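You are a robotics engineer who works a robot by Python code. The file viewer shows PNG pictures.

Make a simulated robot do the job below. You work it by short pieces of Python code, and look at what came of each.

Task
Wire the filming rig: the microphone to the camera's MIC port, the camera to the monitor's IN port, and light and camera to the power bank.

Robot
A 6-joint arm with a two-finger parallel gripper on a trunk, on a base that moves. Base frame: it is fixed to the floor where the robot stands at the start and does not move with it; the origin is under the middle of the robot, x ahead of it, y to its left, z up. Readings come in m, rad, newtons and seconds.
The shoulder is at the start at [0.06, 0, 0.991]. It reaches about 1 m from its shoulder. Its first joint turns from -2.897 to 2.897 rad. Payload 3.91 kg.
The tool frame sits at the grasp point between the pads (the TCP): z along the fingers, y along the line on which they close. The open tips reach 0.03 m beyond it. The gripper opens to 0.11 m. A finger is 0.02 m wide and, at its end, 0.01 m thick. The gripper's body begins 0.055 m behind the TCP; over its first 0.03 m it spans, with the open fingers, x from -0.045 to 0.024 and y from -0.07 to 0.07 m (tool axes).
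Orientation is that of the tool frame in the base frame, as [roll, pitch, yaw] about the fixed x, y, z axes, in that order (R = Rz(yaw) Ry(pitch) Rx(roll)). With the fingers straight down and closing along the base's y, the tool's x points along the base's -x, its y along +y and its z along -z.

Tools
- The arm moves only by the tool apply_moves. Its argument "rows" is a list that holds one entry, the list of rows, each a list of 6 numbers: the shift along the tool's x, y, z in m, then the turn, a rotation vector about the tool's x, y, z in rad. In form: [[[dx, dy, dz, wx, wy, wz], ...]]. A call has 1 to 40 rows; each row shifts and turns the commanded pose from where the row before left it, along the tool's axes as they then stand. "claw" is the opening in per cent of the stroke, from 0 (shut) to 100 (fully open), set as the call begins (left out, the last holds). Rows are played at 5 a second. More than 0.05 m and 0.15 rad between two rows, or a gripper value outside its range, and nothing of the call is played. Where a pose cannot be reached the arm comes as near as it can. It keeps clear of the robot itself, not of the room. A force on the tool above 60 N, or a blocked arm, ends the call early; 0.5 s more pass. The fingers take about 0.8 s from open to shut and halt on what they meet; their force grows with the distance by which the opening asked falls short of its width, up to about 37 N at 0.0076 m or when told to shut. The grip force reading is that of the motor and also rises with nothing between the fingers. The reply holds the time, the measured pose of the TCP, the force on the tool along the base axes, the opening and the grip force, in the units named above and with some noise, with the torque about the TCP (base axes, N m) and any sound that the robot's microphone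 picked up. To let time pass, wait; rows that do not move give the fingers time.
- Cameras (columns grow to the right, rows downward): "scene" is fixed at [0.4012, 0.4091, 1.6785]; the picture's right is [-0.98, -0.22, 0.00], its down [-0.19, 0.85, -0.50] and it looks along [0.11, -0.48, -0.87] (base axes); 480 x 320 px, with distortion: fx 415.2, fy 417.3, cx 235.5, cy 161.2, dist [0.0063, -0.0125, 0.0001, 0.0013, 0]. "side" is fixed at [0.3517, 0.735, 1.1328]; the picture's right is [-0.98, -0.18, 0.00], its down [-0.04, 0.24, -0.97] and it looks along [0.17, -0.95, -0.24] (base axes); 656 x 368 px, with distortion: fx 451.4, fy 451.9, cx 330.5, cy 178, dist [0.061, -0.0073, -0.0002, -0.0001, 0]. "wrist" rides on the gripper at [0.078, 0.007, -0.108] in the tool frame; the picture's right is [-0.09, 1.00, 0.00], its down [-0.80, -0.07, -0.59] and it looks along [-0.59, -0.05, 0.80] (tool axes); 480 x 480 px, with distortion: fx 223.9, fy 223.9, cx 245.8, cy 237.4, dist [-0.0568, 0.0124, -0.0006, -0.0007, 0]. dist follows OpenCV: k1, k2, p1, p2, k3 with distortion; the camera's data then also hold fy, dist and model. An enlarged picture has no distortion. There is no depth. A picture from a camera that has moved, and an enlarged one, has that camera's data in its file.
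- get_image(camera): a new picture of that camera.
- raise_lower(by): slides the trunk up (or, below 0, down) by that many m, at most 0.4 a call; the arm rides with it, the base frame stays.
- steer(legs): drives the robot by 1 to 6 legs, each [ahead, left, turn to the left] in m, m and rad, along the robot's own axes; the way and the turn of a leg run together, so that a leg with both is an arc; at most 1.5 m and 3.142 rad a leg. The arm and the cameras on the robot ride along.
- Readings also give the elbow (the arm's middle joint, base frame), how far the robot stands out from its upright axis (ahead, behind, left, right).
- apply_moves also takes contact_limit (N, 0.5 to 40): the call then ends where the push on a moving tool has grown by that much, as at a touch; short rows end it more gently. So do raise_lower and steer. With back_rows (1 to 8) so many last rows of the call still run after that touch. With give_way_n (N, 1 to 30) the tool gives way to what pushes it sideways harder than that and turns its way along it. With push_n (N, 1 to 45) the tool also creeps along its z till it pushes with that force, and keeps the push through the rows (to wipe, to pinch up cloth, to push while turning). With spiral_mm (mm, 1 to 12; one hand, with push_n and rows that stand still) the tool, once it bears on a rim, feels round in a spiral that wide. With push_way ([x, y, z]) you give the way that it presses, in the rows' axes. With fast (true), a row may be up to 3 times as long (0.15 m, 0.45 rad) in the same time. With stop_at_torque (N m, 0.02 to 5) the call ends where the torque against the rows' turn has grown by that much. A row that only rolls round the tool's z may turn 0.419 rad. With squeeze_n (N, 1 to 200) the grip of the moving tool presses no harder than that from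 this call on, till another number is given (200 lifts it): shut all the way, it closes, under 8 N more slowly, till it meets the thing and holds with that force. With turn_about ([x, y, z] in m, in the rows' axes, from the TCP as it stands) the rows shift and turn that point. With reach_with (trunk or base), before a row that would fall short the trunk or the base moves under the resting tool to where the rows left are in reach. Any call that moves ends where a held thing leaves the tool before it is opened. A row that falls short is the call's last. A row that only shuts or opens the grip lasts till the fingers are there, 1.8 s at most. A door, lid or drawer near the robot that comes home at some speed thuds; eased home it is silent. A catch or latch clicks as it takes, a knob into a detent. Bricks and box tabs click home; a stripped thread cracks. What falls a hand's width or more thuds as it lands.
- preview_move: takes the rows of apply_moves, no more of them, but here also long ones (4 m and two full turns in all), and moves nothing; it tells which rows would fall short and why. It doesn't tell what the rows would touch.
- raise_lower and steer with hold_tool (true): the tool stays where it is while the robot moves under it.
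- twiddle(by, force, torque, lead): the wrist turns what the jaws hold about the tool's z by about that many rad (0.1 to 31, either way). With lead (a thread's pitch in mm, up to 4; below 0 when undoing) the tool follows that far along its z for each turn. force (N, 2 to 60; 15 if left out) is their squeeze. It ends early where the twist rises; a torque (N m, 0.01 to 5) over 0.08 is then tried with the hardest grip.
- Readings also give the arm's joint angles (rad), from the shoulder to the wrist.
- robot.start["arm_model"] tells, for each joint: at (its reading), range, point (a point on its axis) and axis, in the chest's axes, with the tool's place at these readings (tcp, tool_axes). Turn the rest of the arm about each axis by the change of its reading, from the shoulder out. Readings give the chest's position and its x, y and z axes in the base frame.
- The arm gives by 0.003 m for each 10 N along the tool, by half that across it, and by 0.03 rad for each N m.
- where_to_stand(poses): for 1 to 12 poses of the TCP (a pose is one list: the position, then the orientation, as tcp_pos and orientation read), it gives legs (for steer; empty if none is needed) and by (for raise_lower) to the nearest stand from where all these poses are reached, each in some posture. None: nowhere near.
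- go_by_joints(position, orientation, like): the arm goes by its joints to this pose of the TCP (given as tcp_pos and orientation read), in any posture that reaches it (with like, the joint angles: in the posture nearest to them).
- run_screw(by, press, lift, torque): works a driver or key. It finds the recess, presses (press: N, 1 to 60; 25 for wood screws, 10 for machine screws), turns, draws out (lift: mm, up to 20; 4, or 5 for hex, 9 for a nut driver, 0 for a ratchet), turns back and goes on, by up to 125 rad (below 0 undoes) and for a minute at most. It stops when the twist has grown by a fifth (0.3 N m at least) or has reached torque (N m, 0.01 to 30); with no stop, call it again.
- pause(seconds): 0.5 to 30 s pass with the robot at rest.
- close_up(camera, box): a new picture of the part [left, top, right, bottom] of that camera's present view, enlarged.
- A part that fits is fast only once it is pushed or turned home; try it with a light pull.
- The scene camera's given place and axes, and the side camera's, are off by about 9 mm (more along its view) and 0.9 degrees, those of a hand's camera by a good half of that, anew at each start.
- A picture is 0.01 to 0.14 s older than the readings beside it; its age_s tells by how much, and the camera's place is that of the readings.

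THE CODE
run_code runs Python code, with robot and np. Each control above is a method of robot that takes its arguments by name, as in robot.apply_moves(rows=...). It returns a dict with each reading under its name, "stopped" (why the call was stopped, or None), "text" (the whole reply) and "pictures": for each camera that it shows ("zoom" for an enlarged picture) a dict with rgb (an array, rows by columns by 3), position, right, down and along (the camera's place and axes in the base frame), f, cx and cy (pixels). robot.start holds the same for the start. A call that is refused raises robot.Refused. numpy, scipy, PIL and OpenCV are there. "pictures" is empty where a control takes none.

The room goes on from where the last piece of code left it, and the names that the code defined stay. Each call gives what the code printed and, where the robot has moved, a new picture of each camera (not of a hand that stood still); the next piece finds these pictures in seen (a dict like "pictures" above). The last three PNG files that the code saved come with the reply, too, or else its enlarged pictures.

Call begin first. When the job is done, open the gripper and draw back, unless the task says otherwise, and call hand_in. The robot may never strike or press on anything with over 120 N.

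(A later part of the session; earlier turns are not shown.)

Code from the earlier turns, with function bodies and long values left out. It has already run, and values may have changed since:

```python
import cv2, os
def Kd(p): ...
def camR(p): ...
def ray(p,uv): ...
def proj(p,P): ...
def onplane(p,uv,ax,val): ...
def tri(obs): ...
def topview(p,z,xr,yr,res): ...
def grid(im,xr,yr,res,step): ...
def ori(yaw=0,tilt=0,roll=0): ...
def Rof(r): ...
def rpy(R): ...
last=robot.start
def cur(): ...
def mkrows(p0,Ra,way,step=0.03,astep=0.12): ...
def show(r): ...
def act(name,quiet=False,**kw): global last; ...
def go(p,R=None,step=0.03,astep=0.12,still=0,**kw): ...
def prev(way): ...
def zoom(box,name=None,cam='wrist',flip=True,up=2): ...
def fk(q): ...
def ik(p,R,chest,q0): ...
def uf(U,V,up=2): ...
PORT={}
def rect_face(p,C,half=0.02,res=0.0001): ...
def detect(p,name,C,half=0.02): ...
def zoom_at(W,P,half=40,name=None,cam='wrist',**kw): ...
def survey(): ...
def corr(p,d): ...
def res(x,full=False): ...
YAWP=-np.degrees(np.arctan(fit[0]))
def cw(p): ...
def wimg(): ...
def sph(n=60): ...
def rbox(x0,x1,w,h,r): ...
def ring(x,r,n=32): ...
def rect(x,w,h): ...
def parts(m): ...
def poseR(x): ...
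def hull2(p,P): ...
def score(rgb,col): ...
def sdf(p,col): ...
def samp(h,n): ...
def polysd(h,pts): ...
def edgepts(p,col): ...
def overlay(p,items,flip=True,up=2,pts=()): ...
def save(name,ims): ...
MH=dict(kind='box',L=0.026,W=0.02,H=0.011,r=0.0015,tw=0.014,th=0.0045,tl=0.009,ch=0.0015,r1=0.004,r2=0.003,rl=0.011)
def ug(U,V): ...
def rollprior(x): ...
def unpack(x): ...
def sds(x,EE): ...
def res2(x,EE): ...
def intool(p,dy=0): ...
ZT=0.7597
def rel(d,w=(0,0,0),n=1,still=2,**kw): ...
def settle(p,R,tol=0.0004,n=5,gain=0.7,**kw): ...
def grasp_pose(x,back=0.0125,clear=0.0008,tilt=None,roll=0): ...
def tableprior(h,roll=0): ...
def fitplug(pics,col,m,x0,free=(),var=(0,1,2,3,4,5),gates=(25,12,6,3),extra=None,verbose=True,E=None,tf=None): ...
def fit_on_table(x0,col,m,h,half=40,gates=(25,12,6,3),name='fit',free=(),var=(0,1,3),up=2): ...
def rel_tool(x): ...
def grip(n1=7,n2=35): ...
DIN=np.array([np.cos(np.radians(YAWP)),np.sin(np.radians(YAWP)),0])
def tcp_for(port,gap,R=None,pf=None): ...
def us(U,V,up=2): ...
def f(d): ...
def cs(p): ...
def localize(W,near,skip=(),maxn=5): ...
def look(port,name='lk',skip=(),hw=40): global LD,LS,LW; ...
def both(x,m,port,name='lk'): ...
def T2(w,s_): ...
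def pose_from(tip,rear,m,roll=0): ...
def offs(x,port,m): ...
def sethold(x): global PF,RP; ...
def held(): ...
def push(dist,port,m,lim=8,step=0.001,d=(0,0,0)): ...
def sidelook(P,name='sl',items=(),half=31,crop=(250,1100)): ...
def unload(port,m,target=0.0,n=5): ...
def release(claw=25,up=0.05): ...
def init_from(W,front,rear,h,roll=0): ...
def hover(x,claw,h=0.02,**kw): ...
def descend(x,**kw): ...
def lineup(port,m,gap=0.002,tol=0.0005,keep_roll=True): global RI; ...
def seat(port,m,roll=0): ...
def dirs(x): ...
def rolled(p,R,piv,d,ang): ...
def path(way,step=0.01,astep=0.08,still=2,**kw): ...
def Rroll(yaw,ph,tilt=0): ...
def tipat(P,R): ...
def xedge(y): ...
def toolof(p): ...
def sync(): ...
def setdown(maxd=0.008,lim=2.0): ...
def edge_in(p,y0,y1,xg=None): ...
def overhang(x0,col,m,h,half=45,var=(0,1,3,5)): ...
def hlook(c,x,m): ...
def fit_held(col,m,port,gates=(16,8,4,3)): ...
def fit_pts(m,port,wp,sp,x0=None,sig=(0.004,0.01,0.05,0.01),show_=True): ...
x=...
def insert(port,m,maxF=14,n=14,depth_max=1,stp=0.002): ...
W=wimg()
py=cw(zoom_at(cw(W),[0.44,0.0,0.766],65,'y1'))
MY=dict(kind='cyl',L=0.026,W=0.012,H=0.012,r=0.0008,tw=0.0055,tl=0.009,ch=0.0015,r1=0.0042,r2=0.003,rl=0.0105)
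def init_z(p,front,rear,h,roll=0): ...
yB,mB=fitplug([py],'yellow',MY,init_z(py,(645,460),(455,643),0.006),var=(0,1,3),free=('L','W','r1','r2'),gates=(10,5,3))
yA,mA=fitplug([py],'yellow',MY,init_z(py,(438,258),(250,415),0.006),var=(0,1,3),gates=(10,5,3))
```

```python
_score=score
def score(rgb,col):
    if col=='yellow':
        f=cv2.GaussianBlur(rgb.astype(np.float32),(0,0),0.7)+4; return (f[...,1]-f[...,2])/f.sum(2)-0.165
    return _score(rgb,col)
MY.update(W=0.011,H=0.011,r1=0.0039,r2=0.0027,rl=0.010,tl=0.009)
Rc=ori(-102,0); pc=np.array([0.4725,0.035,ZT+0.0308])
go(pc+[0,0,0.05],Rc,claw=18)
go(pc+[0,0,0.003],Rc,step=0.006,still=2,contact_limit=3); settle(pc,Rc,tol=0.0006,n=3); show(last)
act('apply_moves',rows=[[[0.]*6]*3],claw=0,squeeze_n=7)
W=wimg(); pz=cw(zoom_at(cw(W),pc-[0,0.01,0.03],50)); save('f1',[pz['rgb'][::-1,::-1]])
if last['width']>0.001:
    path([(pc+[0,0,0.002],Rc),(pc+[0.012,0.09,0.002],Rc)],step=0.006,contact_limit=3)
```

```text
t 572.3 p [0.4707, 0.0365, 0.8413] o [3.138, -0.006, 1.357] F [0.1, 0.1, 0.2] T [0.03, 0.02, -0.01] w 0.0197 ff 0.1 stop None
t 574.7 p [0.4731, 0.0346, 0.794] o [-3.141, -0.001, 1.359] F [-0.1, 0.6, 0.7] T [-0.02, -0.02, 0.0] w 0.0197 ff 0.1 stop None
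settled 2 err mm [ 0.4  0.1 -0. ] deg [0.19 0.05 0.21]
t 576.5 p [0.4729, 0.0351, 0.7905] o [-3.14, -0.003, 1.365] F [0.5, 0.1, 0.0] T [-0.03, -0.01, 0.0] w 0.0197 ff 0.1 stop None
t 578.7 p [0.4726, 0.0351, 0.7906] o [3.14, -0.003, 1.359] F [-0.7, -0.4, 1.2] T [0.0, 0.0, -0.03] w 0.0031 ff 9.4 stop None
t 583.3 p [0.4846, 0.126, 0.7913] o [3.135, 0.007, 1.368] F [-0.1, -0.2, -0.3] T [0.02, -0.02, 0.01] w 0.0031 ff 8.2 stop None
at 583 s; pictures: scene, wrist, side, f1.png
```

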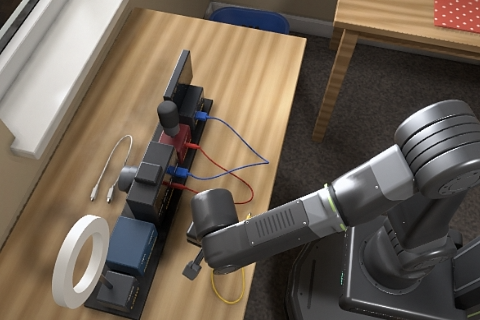

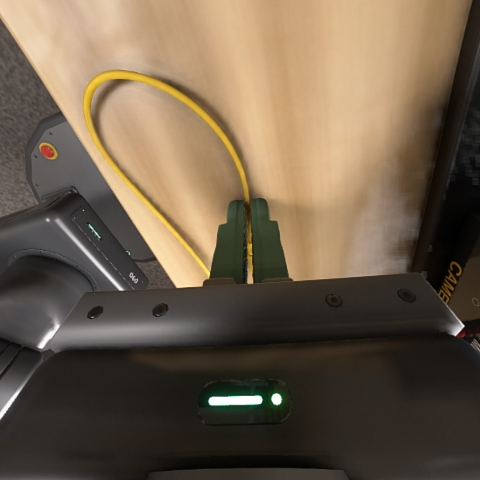

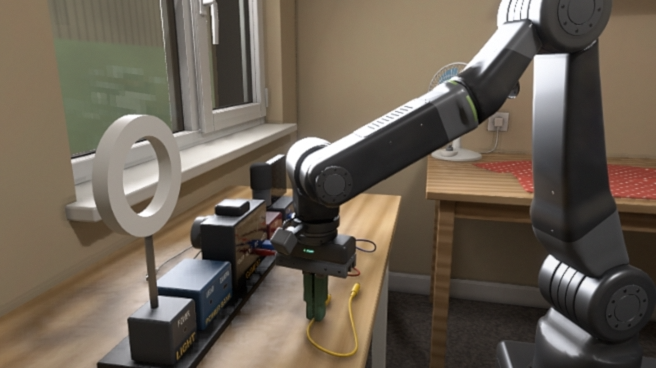

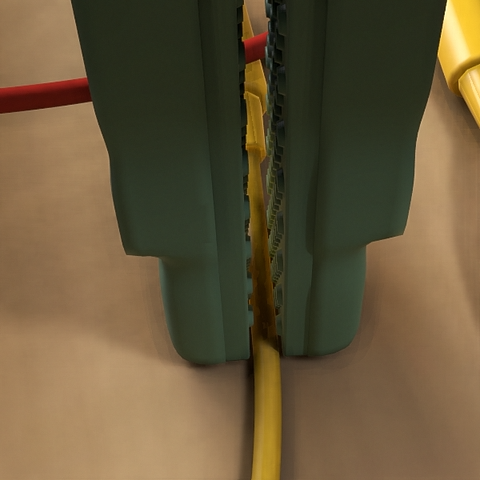

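```python
act('apply_moves',rows=[[[0.]*6]*4],claw=25)
rel([0,0,0.05],n=4,still=1)
go([0.47,0.07,0.86],ori(-55,0),still=3,claw=50); sync()
W=wimg(); py=cw(zoom_at(cw(W),[0.45,0.055,0.766],90,'y1'))
```

```text
t 584.7 p [0.4843, 0.1262, 0.7918] o [3.135, 0.007, 1.368] F [0.2, 0.9, 0.7] T [0.0, -0.05, -0.01] w 0.0271 ff 0.1 stop None
t 585.9 p [0.4863, 0.1269, 0.842] o [3.136, 0.004, 1.369] F [0.5, -0.3, -0.3] T [0.04, 0.0, -0.03] w 0.0271 ff 0.1 stop None
t 588.0 p [0.4697, 0.0674, 0.86] o [-3.139, -0.002, 2.176] F [0.2, 0.9, -1.1] T [0.02, 0.01, 0.0] w 0.0551 ff 0.1 stop None
at 589 s; pictures: scene, wrist, side, y1.png
```

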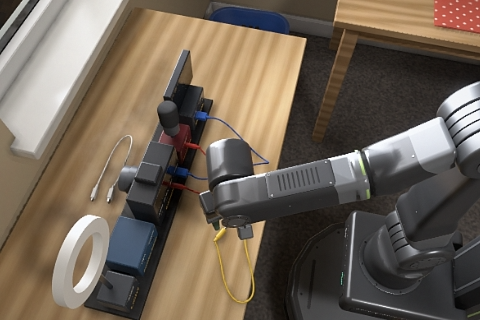

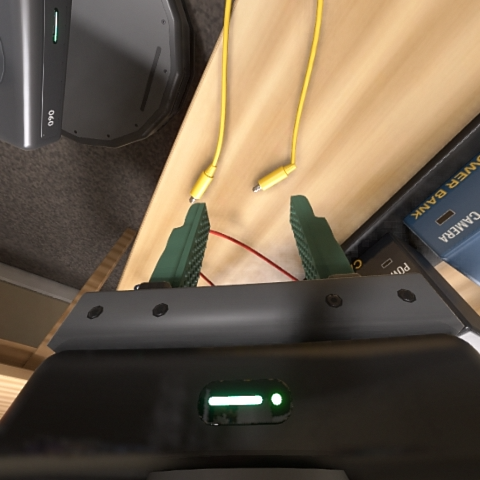

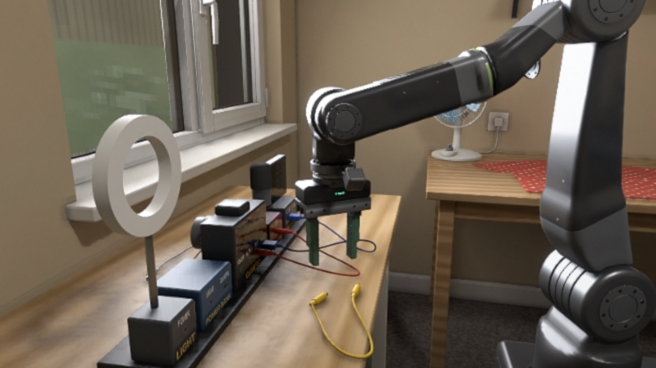

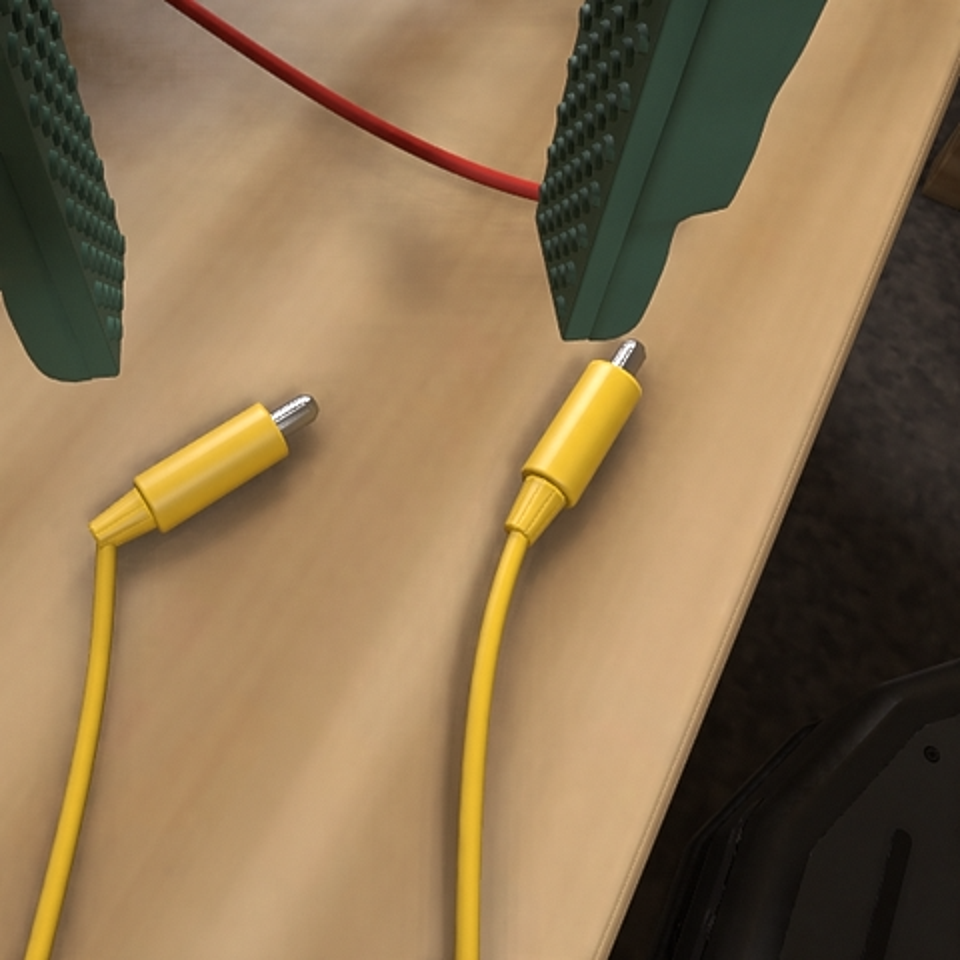

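```python
yA,mA=fitplug([py],'yellow',MY,init_z(py,(278,426),(97,535),0.0055),var=(0,1,3),gates=(10,5,3))
yB,mB=fitplug([py],'yellow',MY,init_z(py,(620,375),(520,532),0.0055),var=(0,1,3),gates=(10,5,3))
pg,Rg=grasp_pose(yA); prev([(pg+[0,0,0.06],Rg),(pg,Rg)])
hover(yA,24,back=0.0135); sync()
y2,mm,p=fit_on_table(yA,'yellow',MY,0.0055,up=1,name='f2')
xg=(yA+y2)/2
if descend(xg,back=0.0135):
    sync(); y3,mm,p=fit_on_table(xg,'yellow',MY,0.0055,up=1,name='f3'); rel_tool(y3); print(last['mean force'])
```

```text
pos [0.4849 0.0662 0.7652] ypr [-116.5    0.     0. ] n [113] med 0.37 {}
pos [0.4345 0.0262 0.7652] ypr [-95.3   0.    0. ] n [103] med 0.56 {}
every row is in reach
t 591.1 p [0.4983, 0.0902, 0.8509] o [-3.139, 0.438, 1.121] F [0.6, 0.3, 0.3] T [-0.01, -0.03, 0.01] w 0.0286 ff 0.0 stop None
t 593.4 p [0.4953, 0.0907, 0.8125] o [3.138, 0.438, 1.101] F [0.4, 0.4, -0.2] T [0.0, 0.04, 0.0] w 0.0271 ff 0.0 stop None
pos [0.4844 0.0655 0.7652] ypr [-115.9    0.     0. ] n [263] med 0.56 {}
t 595.7 p [0.496, 0.0895, 0.7933] o [-3.135, 0.435, 1.12] F [-0.1, 0.0, 0.1] T [0.01, 0.02, -0.03] w 0.0271 ff 0.1 stop None
settled 1 err mm [-0.1  0.2  0.4] deg [0.22 0.27 0.17]
t 596.6 p [0.4961, 0.0895, 0.7923] o [-3.135, 0.435, 1.12] F [-0.3, -0.4, 0.3] T [-0.02, -0.01, 0.0] w 0.0271 ff 0.0 stop None
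pos [0.4836 0.0661 0.7652] ypr [-115.9    0.     0. ] n [163] med 0.68 {}
plug in tool [-12.6  -0.8  35.9] axis [-0.907  0.002  0.421] tilt 24.9
[0.18, -0.01, 0.1]
at 597 s; pictures: scene, wrist, side, f2.png, f3.png
```

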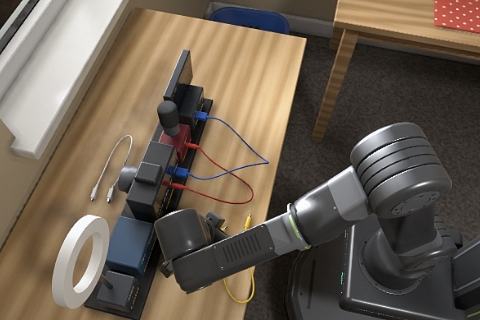

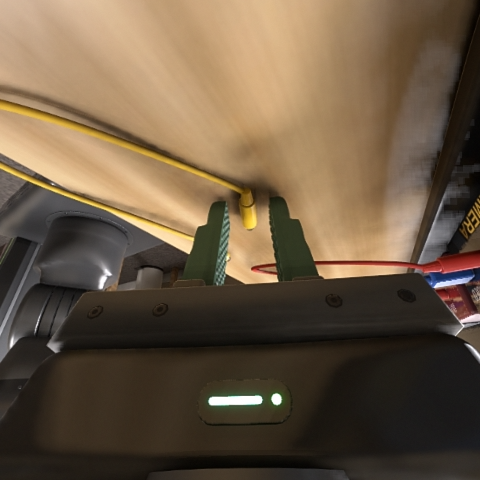

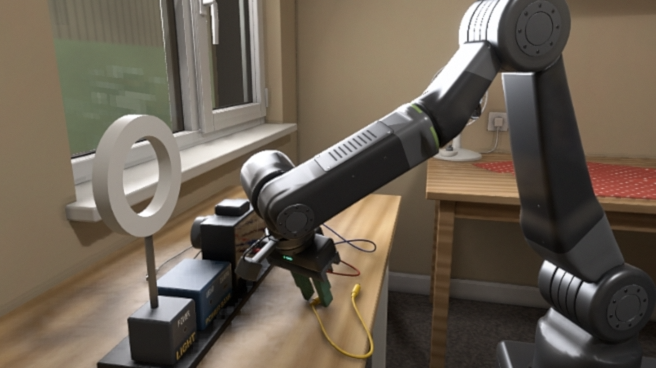

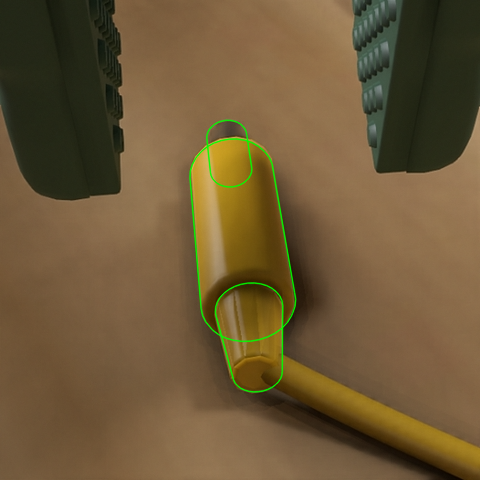

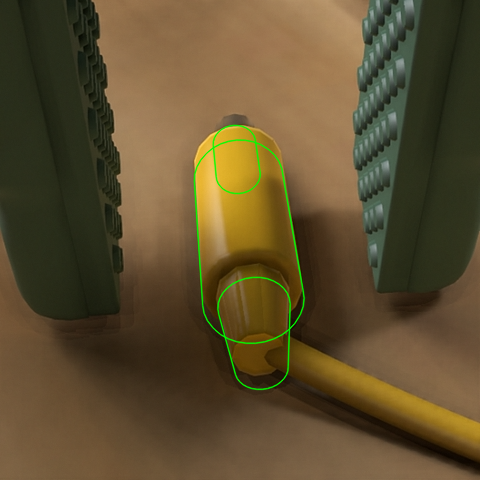

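```python
grip(6,35); sync()
PF=np.array([-0.0135,0,0.0358]); RP=ori(0,25).T
rel([0.005,0.005,0.045],n=6,still=1)
RI=ori(YAWP,25)
path([([0.535,0.16,0.845],ori(-75,25)),([0.55,0.23,0.84],ori(-30,25)),(tcp_for('light',0.045)+[0,0,0.003],RI)],step=0.01,astep=0.08)
pt=tcp_for('light',0.018)
go(pt,RI,step=0.006,still=2); settle(pt,RI,tol=0.0008,n=3); sync()
USED=('mic','mout','video','mon_in','mon_out')
look('light',skip=USED); x=held(); offs(x,'light',MY); both(x,MY,'light')
```

```text
t 599.9 p [0.4963, 0.0893, 0.7922] o [-3.141, 0.433, 1.115] F [0.3, 0.6, -0.3] T [0.04, -0.04, -0.03] w 0.01 ff 8.1 stop None
t 600.6 p [0.496, 0.0897, 0.7922] o [-3.139, 0.435, 1.115] F [0.1, 0.1, 0.4] T [0.02, -0.01, -0.02] w 0.0088 ff 33.9 stop None
t 602.9 p [0.5019, 0.0946, 0.8384] o [-3.139, 0.433, 1.115] F [0.0, -0.1, -0.7] T [0.0, 0.0, -0.03] w 0.0088 ff 34.5 stop None
t 608.8 p [0.5545, 0.2552, 0.835] o [-3.135, 0.438, 3.115] F [0.2, -0.8, 0.0] T [0.0, 0.02, -0.02] w 0.0088 ff 34.3 stop None
t 610.9 p [0.5836, 0.2556, 0.8317] o [3.14, 0.435, 3.118] F [0.0, -0.5, -0.3] T [0.01, 0.0, 0.02] w 0.0088 ff 34.8 stop None
settled 2 err mm [ 1.   0.7 -1. ] deg [ 0.08  0.07 -0.41]
loc ['blight', 'bcam', 'cpow'] [-0.4 -0.2  0.3  0.2 -0.2 -0.7] res 0.5
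tip gap 8.1 lat 0.52 z -1.09 | yaw -0.2 pitch(down) 0.1 roll 0.1
at 614 s; pictures: scene, wrist, side, lk.png
```

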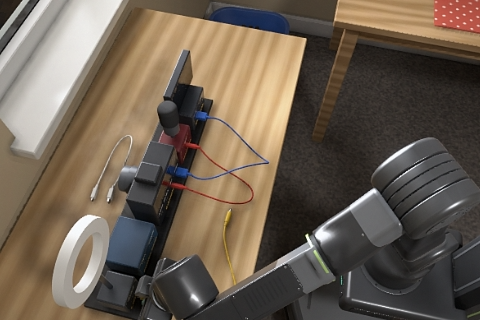

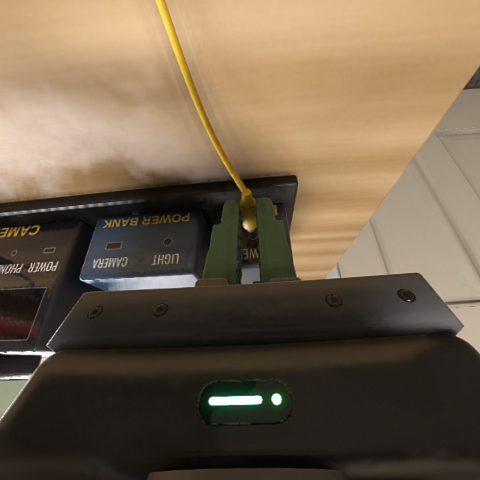

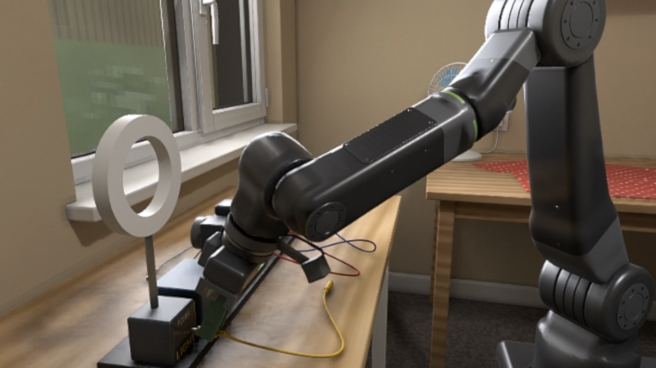

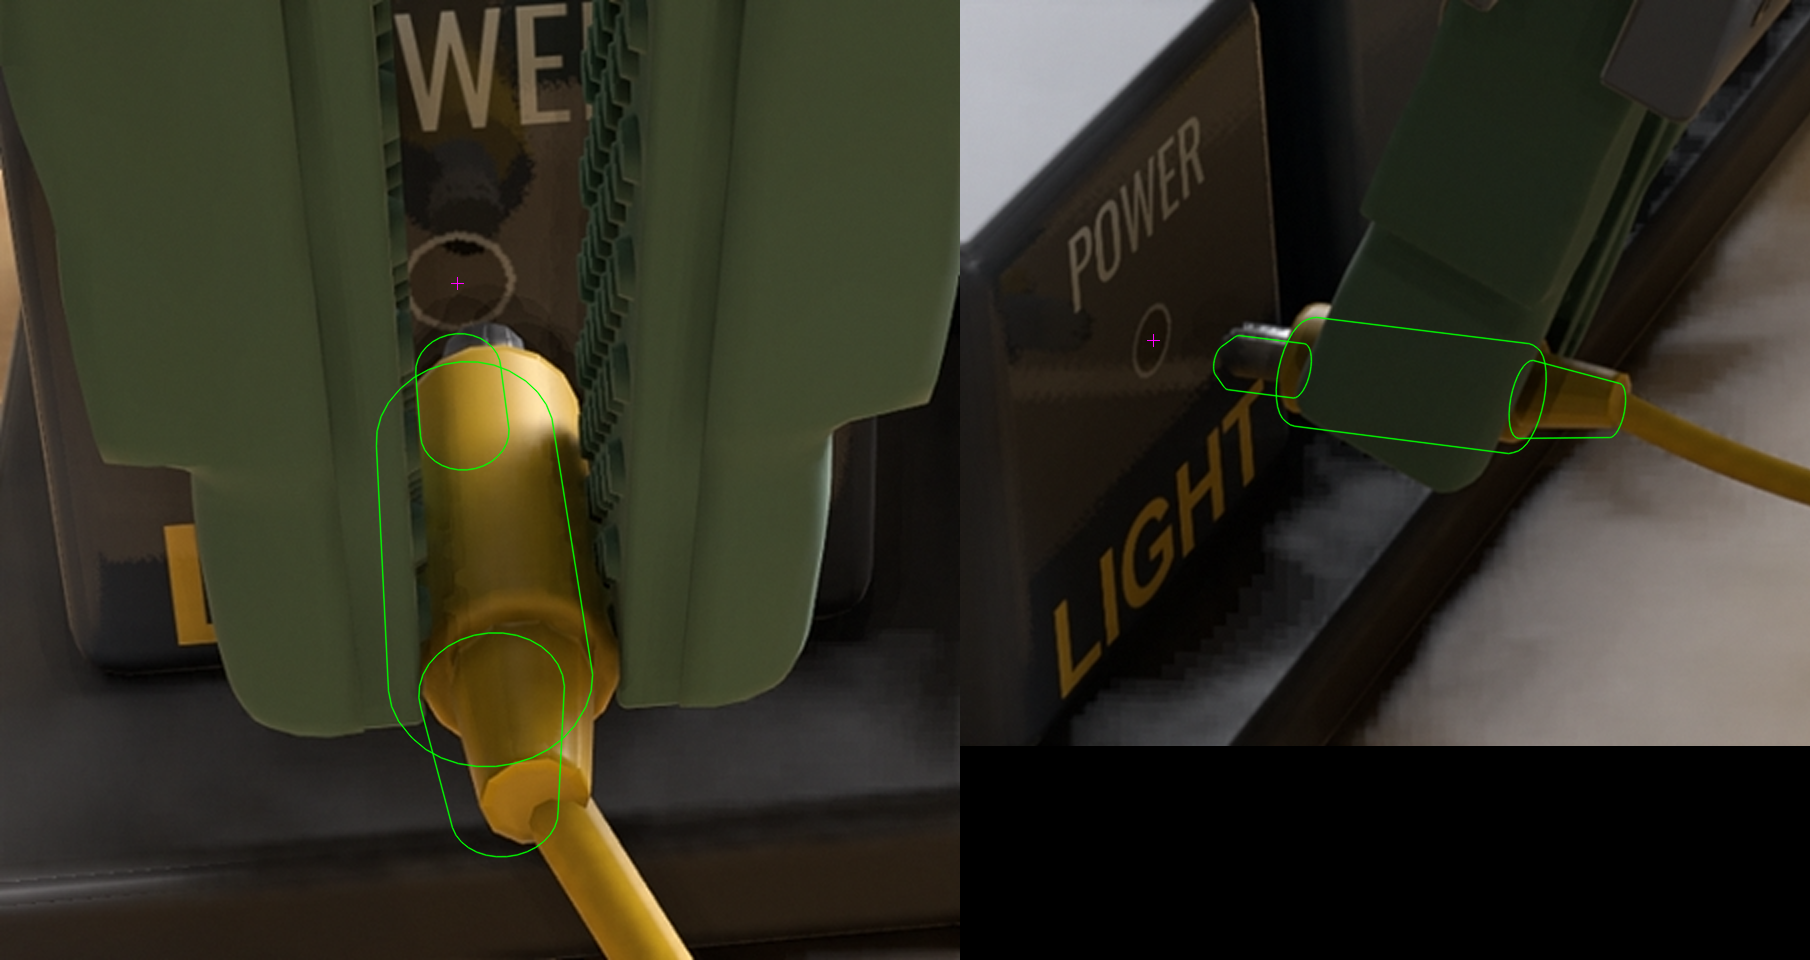

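```python
W=wimg(); print(toolof(W)[0],cur()[0])
sync(); sync(); W=wimg(); print(toolof(W)[0],cur()[0])
look('light',skip=USED); x=held(); offs(x,'light',MY); both(x,MY,'light')
W=wimg(); print(toolof(W)[0],cur()[0])
```

```text
[0.5835 0.2542 0.832 ] [0.5837 0.2553 0.8307]
[0.5835 0.2542 0.8321] [0.5837 0.2553 0.8307]
loc ['blight', 'bcam', 'cpow'] [-0.5 -0.2  0.3  0.2 -0.  -0.6] res 0.3
tip gap 8.1 lat 0.52 z -1.09 | yaw -0.2 pitch(down) 0.1 roll 0.1
[0.5835 0.2542 0.8321] [0.5837 0.2553 0.8307]
at 615 s; pictures: scene, wrist, side, lk.png
```

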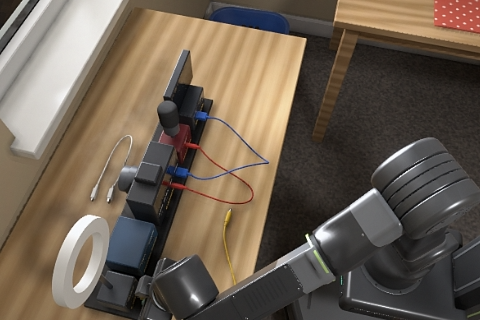

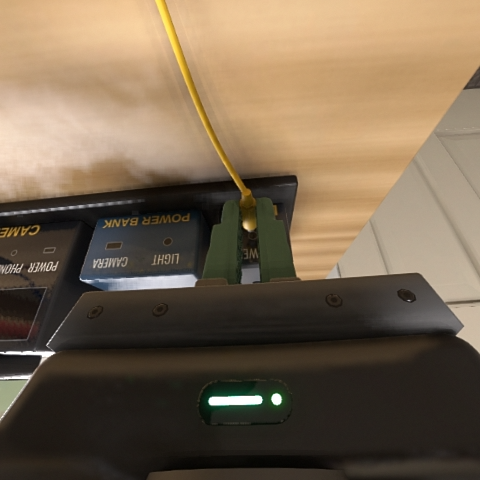

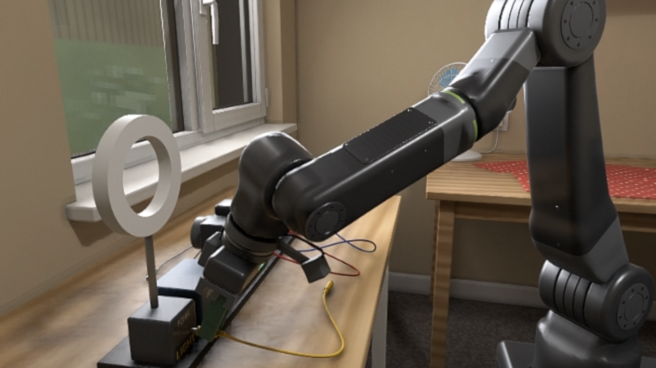

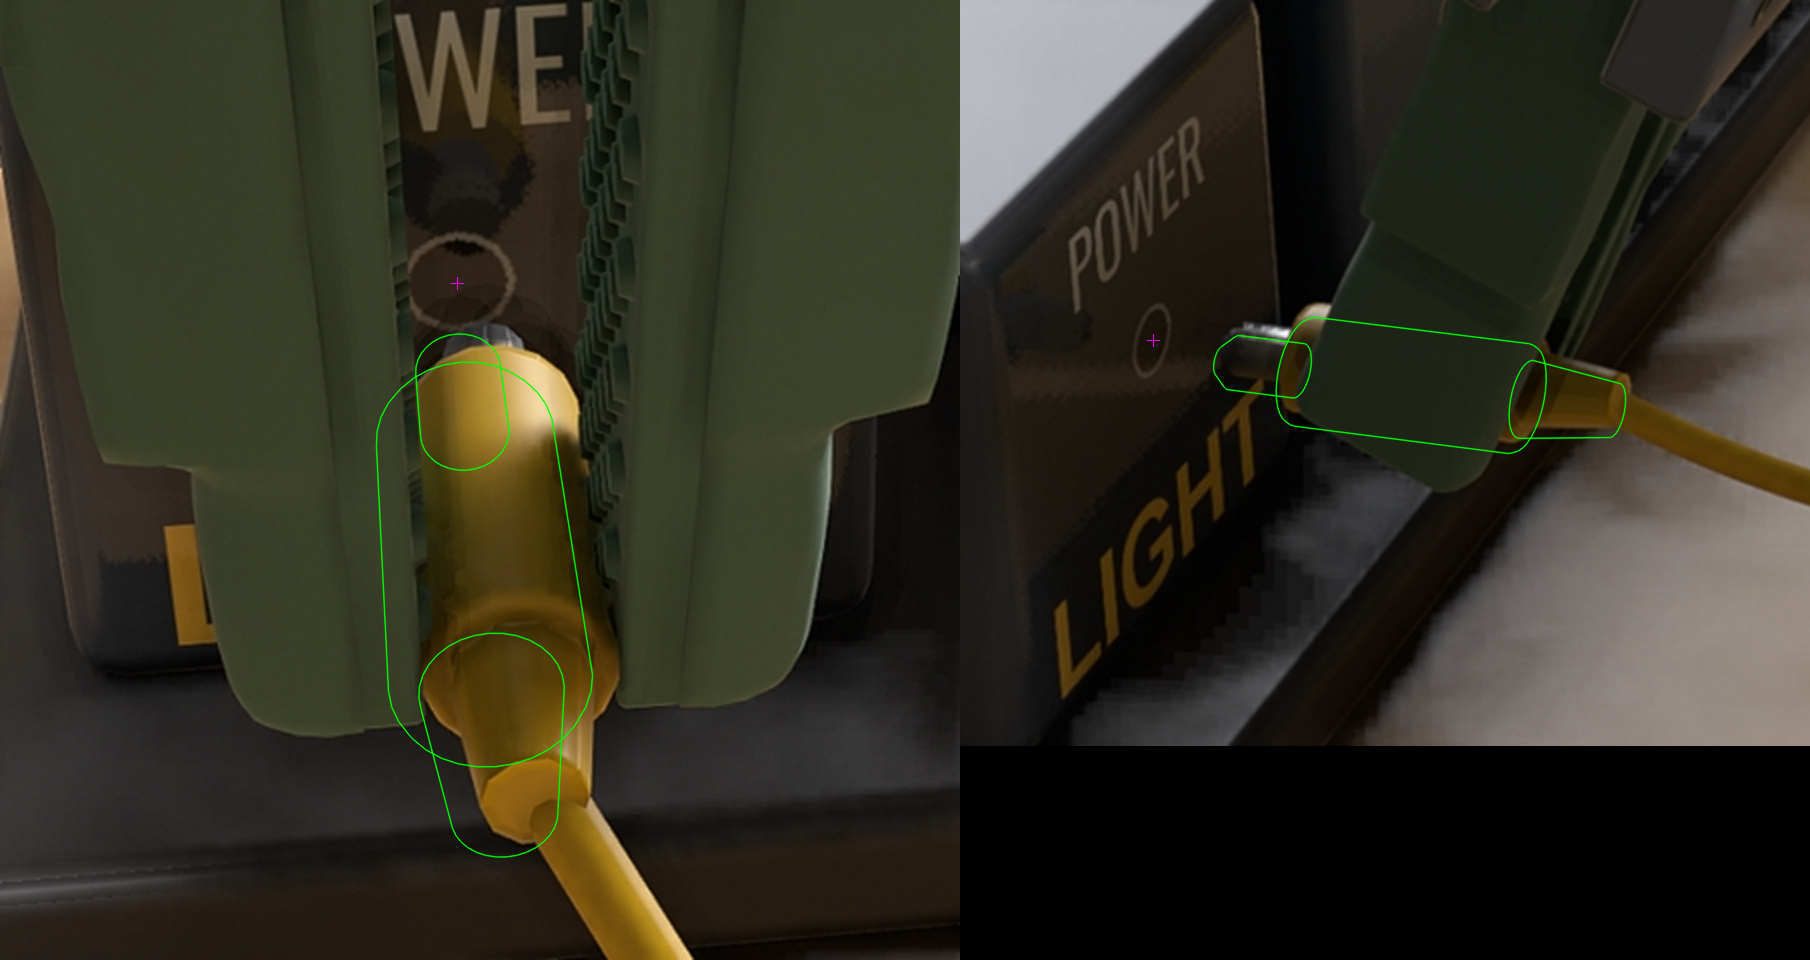

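```python
t=T2((484,358),(1226,351)); r_=T2((535,798),(1620,400)); print(t,r_)
x=pose_from(t[0],r_[0],MY); offs(x,'light',MY); sethold(x)
def lineup_rel(x,port,m,gap=0.002,roll=None):
    sethold(x)
    Rt=poseR(np.r_[0,0,0,np.radians(YAWP),0,x[5] if roll is None else roll])
    Rn=Rt@RP.T; pt=PORT[port]-(m['tl']+gap)*DIN-Rn@PF
    go(pt,Rn,step=0.003,still=3,quiet=True); sync(); offs(held(),port,m)
lineup_rel(x,'light',MY)
look('light',skip=USED); both(np.r_[PORT['light']-(MY['tl']+0.002)*DIN,np.radians(YAWP),0,0],MY,'light')
```

```text
(array([0.6203, 0.2525, 0.8037]), array([0.0001, 0.0001])) (array([0.5752, 0.2541, 0.8044]), array([0.0003, 0.0003]))
len 0.04515108365858798
tip gap 7.8 lat -1.31 z -1.26 | yaw -0.5 pitch(down) 0.8 roll 0.0
PF [-13.7723  -1.7695  35.9703] axis [-0.9006 -0.0059  0.4345]
PF [-13.7723  -1.7695  35.9703] axis [-0.9006 -0.0059  0.4345]
tip gap 1.9 lat -2.06 z 1.84 | yaw -0.0 pitch(down) -0.3 roll 0.2
loc ['blight', 'bcam', 'cpow'] [-0.6  1.5  1.2 -0.8  0.5 -0.3] res 0.5
at 617 s; pictures: scene, wrist, side, lk.png
```

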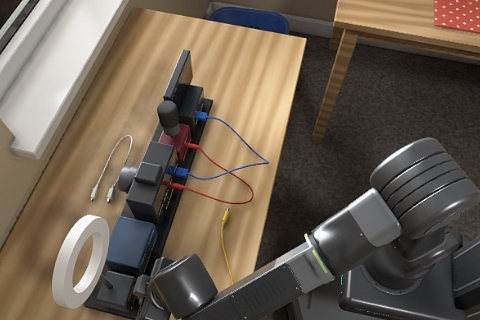

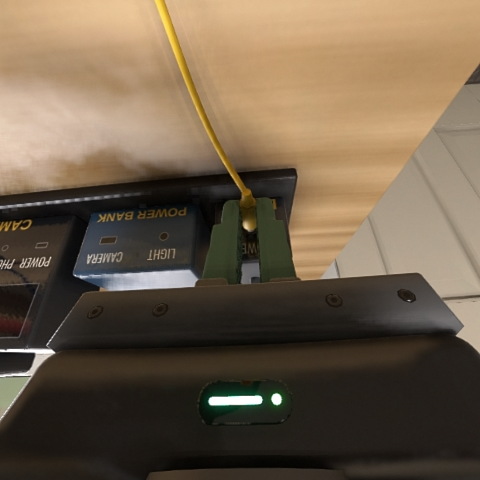

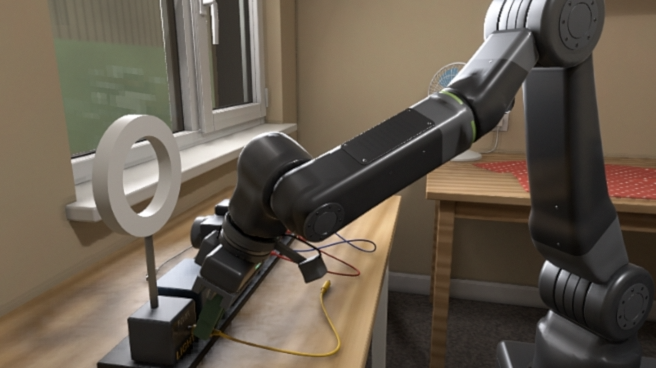

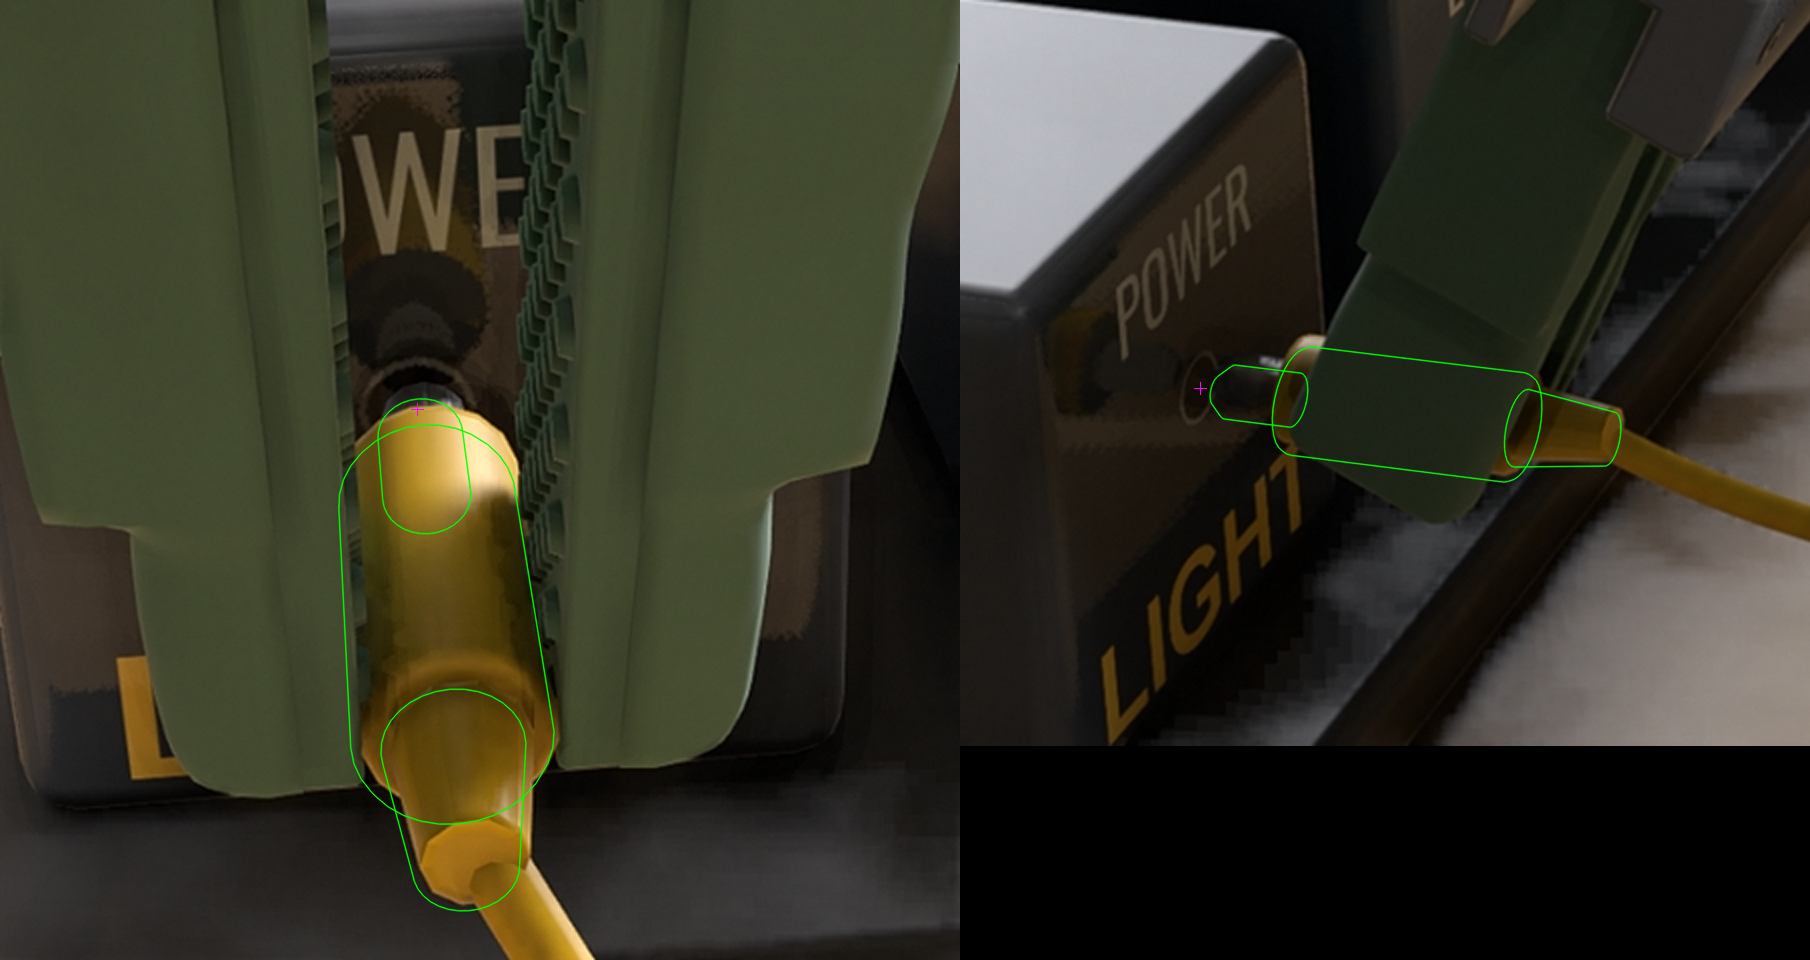

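```python
rel([0,0.0003,-0.0007],still=2,quiet=True); sync()
sethold(np.r_[PORT['light']-(MY['tl']+0.002)*DIN,np.radians(YAWP),0,0])
insert('light',MY,maxF=14)
sidelook(PORT['light']-0.015*DIN);
```

```text
PF [-13.818   -0.7163  35.554 ] axis [-0.8987 -0.0056  0.4385]
stop:  F [0.3, -0.6, 0.2] mean [-0.07, -0.08, 0.35] T [-0.05, -0.01, -0.01] [] tip gap 0.9 lat -0.57 z 0.50 | yaw 0.0 pitch(down) 0.0 roll 0.0
stop:  F [-0.2, 0.6, 0.4] mean [-0.92, 0.67, -0.06] T [0.02, 0.06, -0.01] [] tip gap 0.4 lat 0.34 z -0.10 | yaw 0.0 pitch(down) 0.0 roll 0.0
stop:  F [-3.1, 0.5, -1.8] mean [-2.53, 0.41, -2.07] T [0.01, 0.12, 0.01] [] tip gap -1.3 lat -0.73 z 2.30 | yaw 0.1 pitch(down) 0.5 roll 0.1
stop:  F [-4.5, -0.5, 0.1] mean [-4.55, 0.0, -0.43] T [0.03, 0.16, 0.0] [] tip gap -2.8 lat 0.63 z 1.01 | yaw 0.0 pitch(down) 0.5 roll -0.1
stop:  F [-7.3, -0.8, 1.0] mean [-6.84, -0.1, 0.1] T [0.01, 0.19, -0.02] [] tip gap -3.6 lat 0.23 z 0.91 | yaw -0.1 pitch(down) 0.5 roll -0.2
stop:  F [-9.8, 1.2, -1.2] mean [-10.11, 1.83, -0.5] T [0.03, 0.34, 0.07] [] tip gap -4.7 lat 0.52 z 0.79 | yaw 0.1 pitch(down) 0.6 roll -0.0
stop:  F [-7.5, 2.2, -0.9] mean [-7.76, 1.67, -1.01] T [0.05, 0.23, 0.02] ['heard: snap'] tip gap -7.7 lat -0.61 z 0.53 | yaw 0.1 pitch(down) 0.6 roll -0.0
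stop:  F [-8.4, 1.1, -3.1] mean [-8.06, -0.04, -2.11] T [0.03, 0.29, -0.03] [] tip gap -9.9 lat -0.67 z 1.06 | yaw -0.0 pitch(down) 0.7 roll -0.2
stop: stopped in row 2: the force on F [-3.3, 0.9, -0.6] mean [-4.86, 1.27, -1.69] T [0.02, 0.19, 0.02] [] tip gap -10.4 lat -0.62 z 0.92 | yaw 0.1 pitch(down) 0.7 roll -0.2
stop:  F [-11.3, -1.0, -0.3] mean [-10.87, 0.19, -1.17] T [0.01, 0.27, -0.03] [] tip gap -10.3 lat -0.63 z 0.91 | yaw -0.1 pitch(down) 0.9 roll -0.2
stop:  F [-13.8, -1.2, -1.4] mean [-13.71, -0.81, -0.99] T [-0.01, 0.35, -0.05] [] tip gap -8.0 lat -0.63 z 0.07 | yaw -0.1 pitch(down) 1.1 roll -0.3
stop:  F [-19.0, 0.5, -0.1] mean [-19.12, 0.32, -0.99] T [-0.04, 0.47, 0.0] [] tip gap -8.1 lat -0.62 z -0.11 | yaw -0.1 pitch(down) 1.4 roll -0.3
snap True
at 633 s; pictures: scene, wrist, side, sl.png
```

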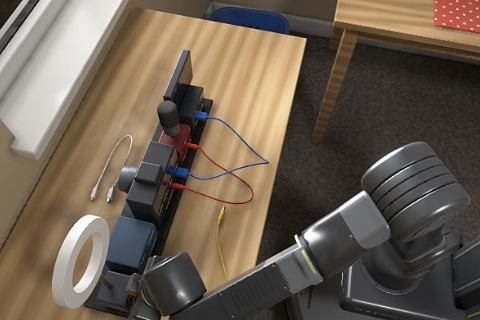

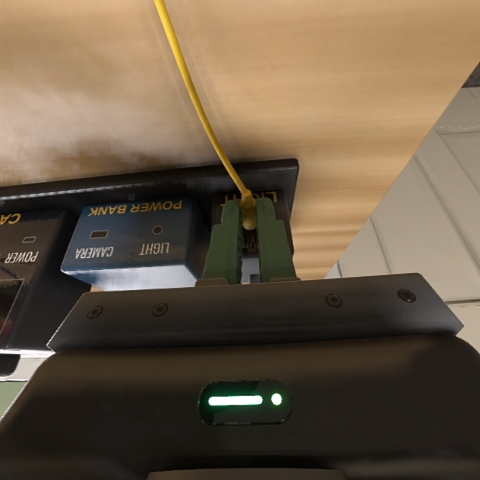

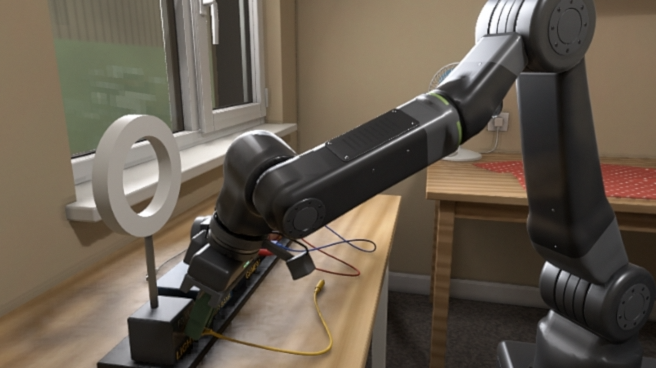

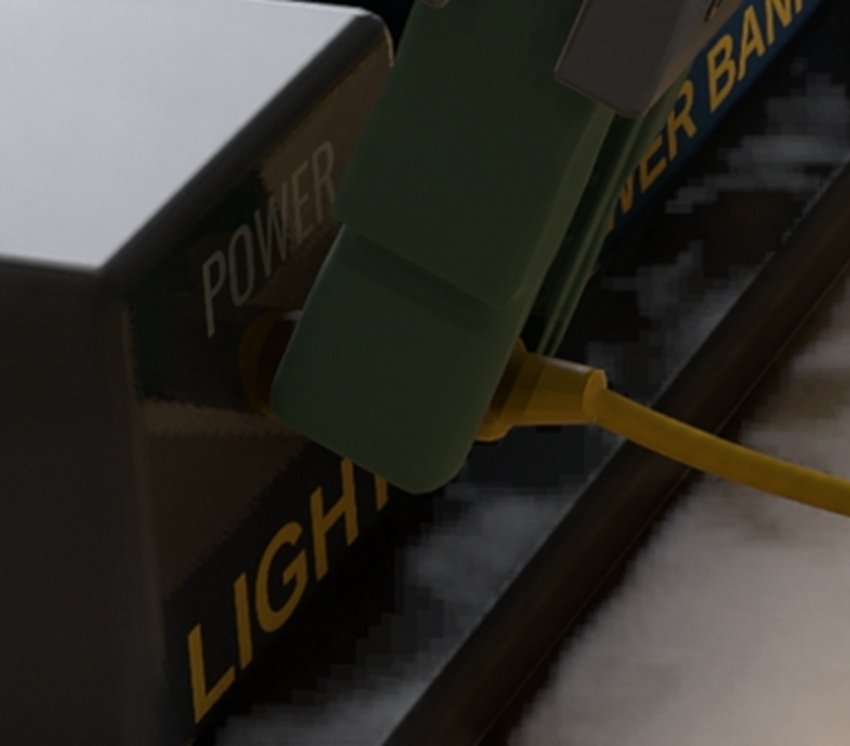

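```python
def unload(port,m,target=-1.0,n=6):
    for i in range(n):
        F=np.array(last['mean force']); f=F@DIN
        if abs(f-target)<1.2: break
        lat=F-f*DIN
        rel(DIN*float(np.clip((f-target)*0.00033,-0.004,0.004))+np.clip(lat*0.00012,-0.0005,0.0005),n=2,still=1,quiet=True); sync()
    print('unloaded',last['mean force'])
unload('light',MY)
release(claw=25)
b=sidelook(PORT['light']-0.015*DIN,'sl',[seat('light',MY)])
go([0.52,0.15,0.89],ori(-20,10))
go([0.50,0.04,0.86],ori(-50,0),still=3,claw=50); sync()
W=wimg(); py=cw(zoom_at(cw(W),[0.505,0.04,0.766],60,'y1'))
```

```text
unloaded [-0.34, -1.2, -2.65]
t 638.8 p [0.601, 0.2552, 0.8318] o [3.141, 0.454, 3.126] F [0.6, 0.2, 0.3] T [-0.01, 0.01, 0.02] w 0.027 ff 0.1 stop None
t 640.9 p [0.5763, 0.2562, 0.8771] o [3.141, 0.454, 3.126] F [-1.1, -0.7, -0.5] T [-0.02, -0.02, -0.01] w 0.027 ff 0.0 stop None
t 642.5 p [0.5212, 0.1495, 0.8876] o [3.135, 0.174, 2.784] F [-0.1, -0.3, -0.2] T [-0.01, 0.01, 0.02] w 0.027 ff 0.1 stop None
t 644.4 p [0.5007, 0.0406, 0.8619] o [-3.137, 0.001, 2.271] F [-0.2, 0.2, -0.6] T [-0.03, -0.02, 0.02] w 0.0552 ff 0.0 stop None
at 645 s; pictures: scene, wrist, side, sl.png, y1.png
```

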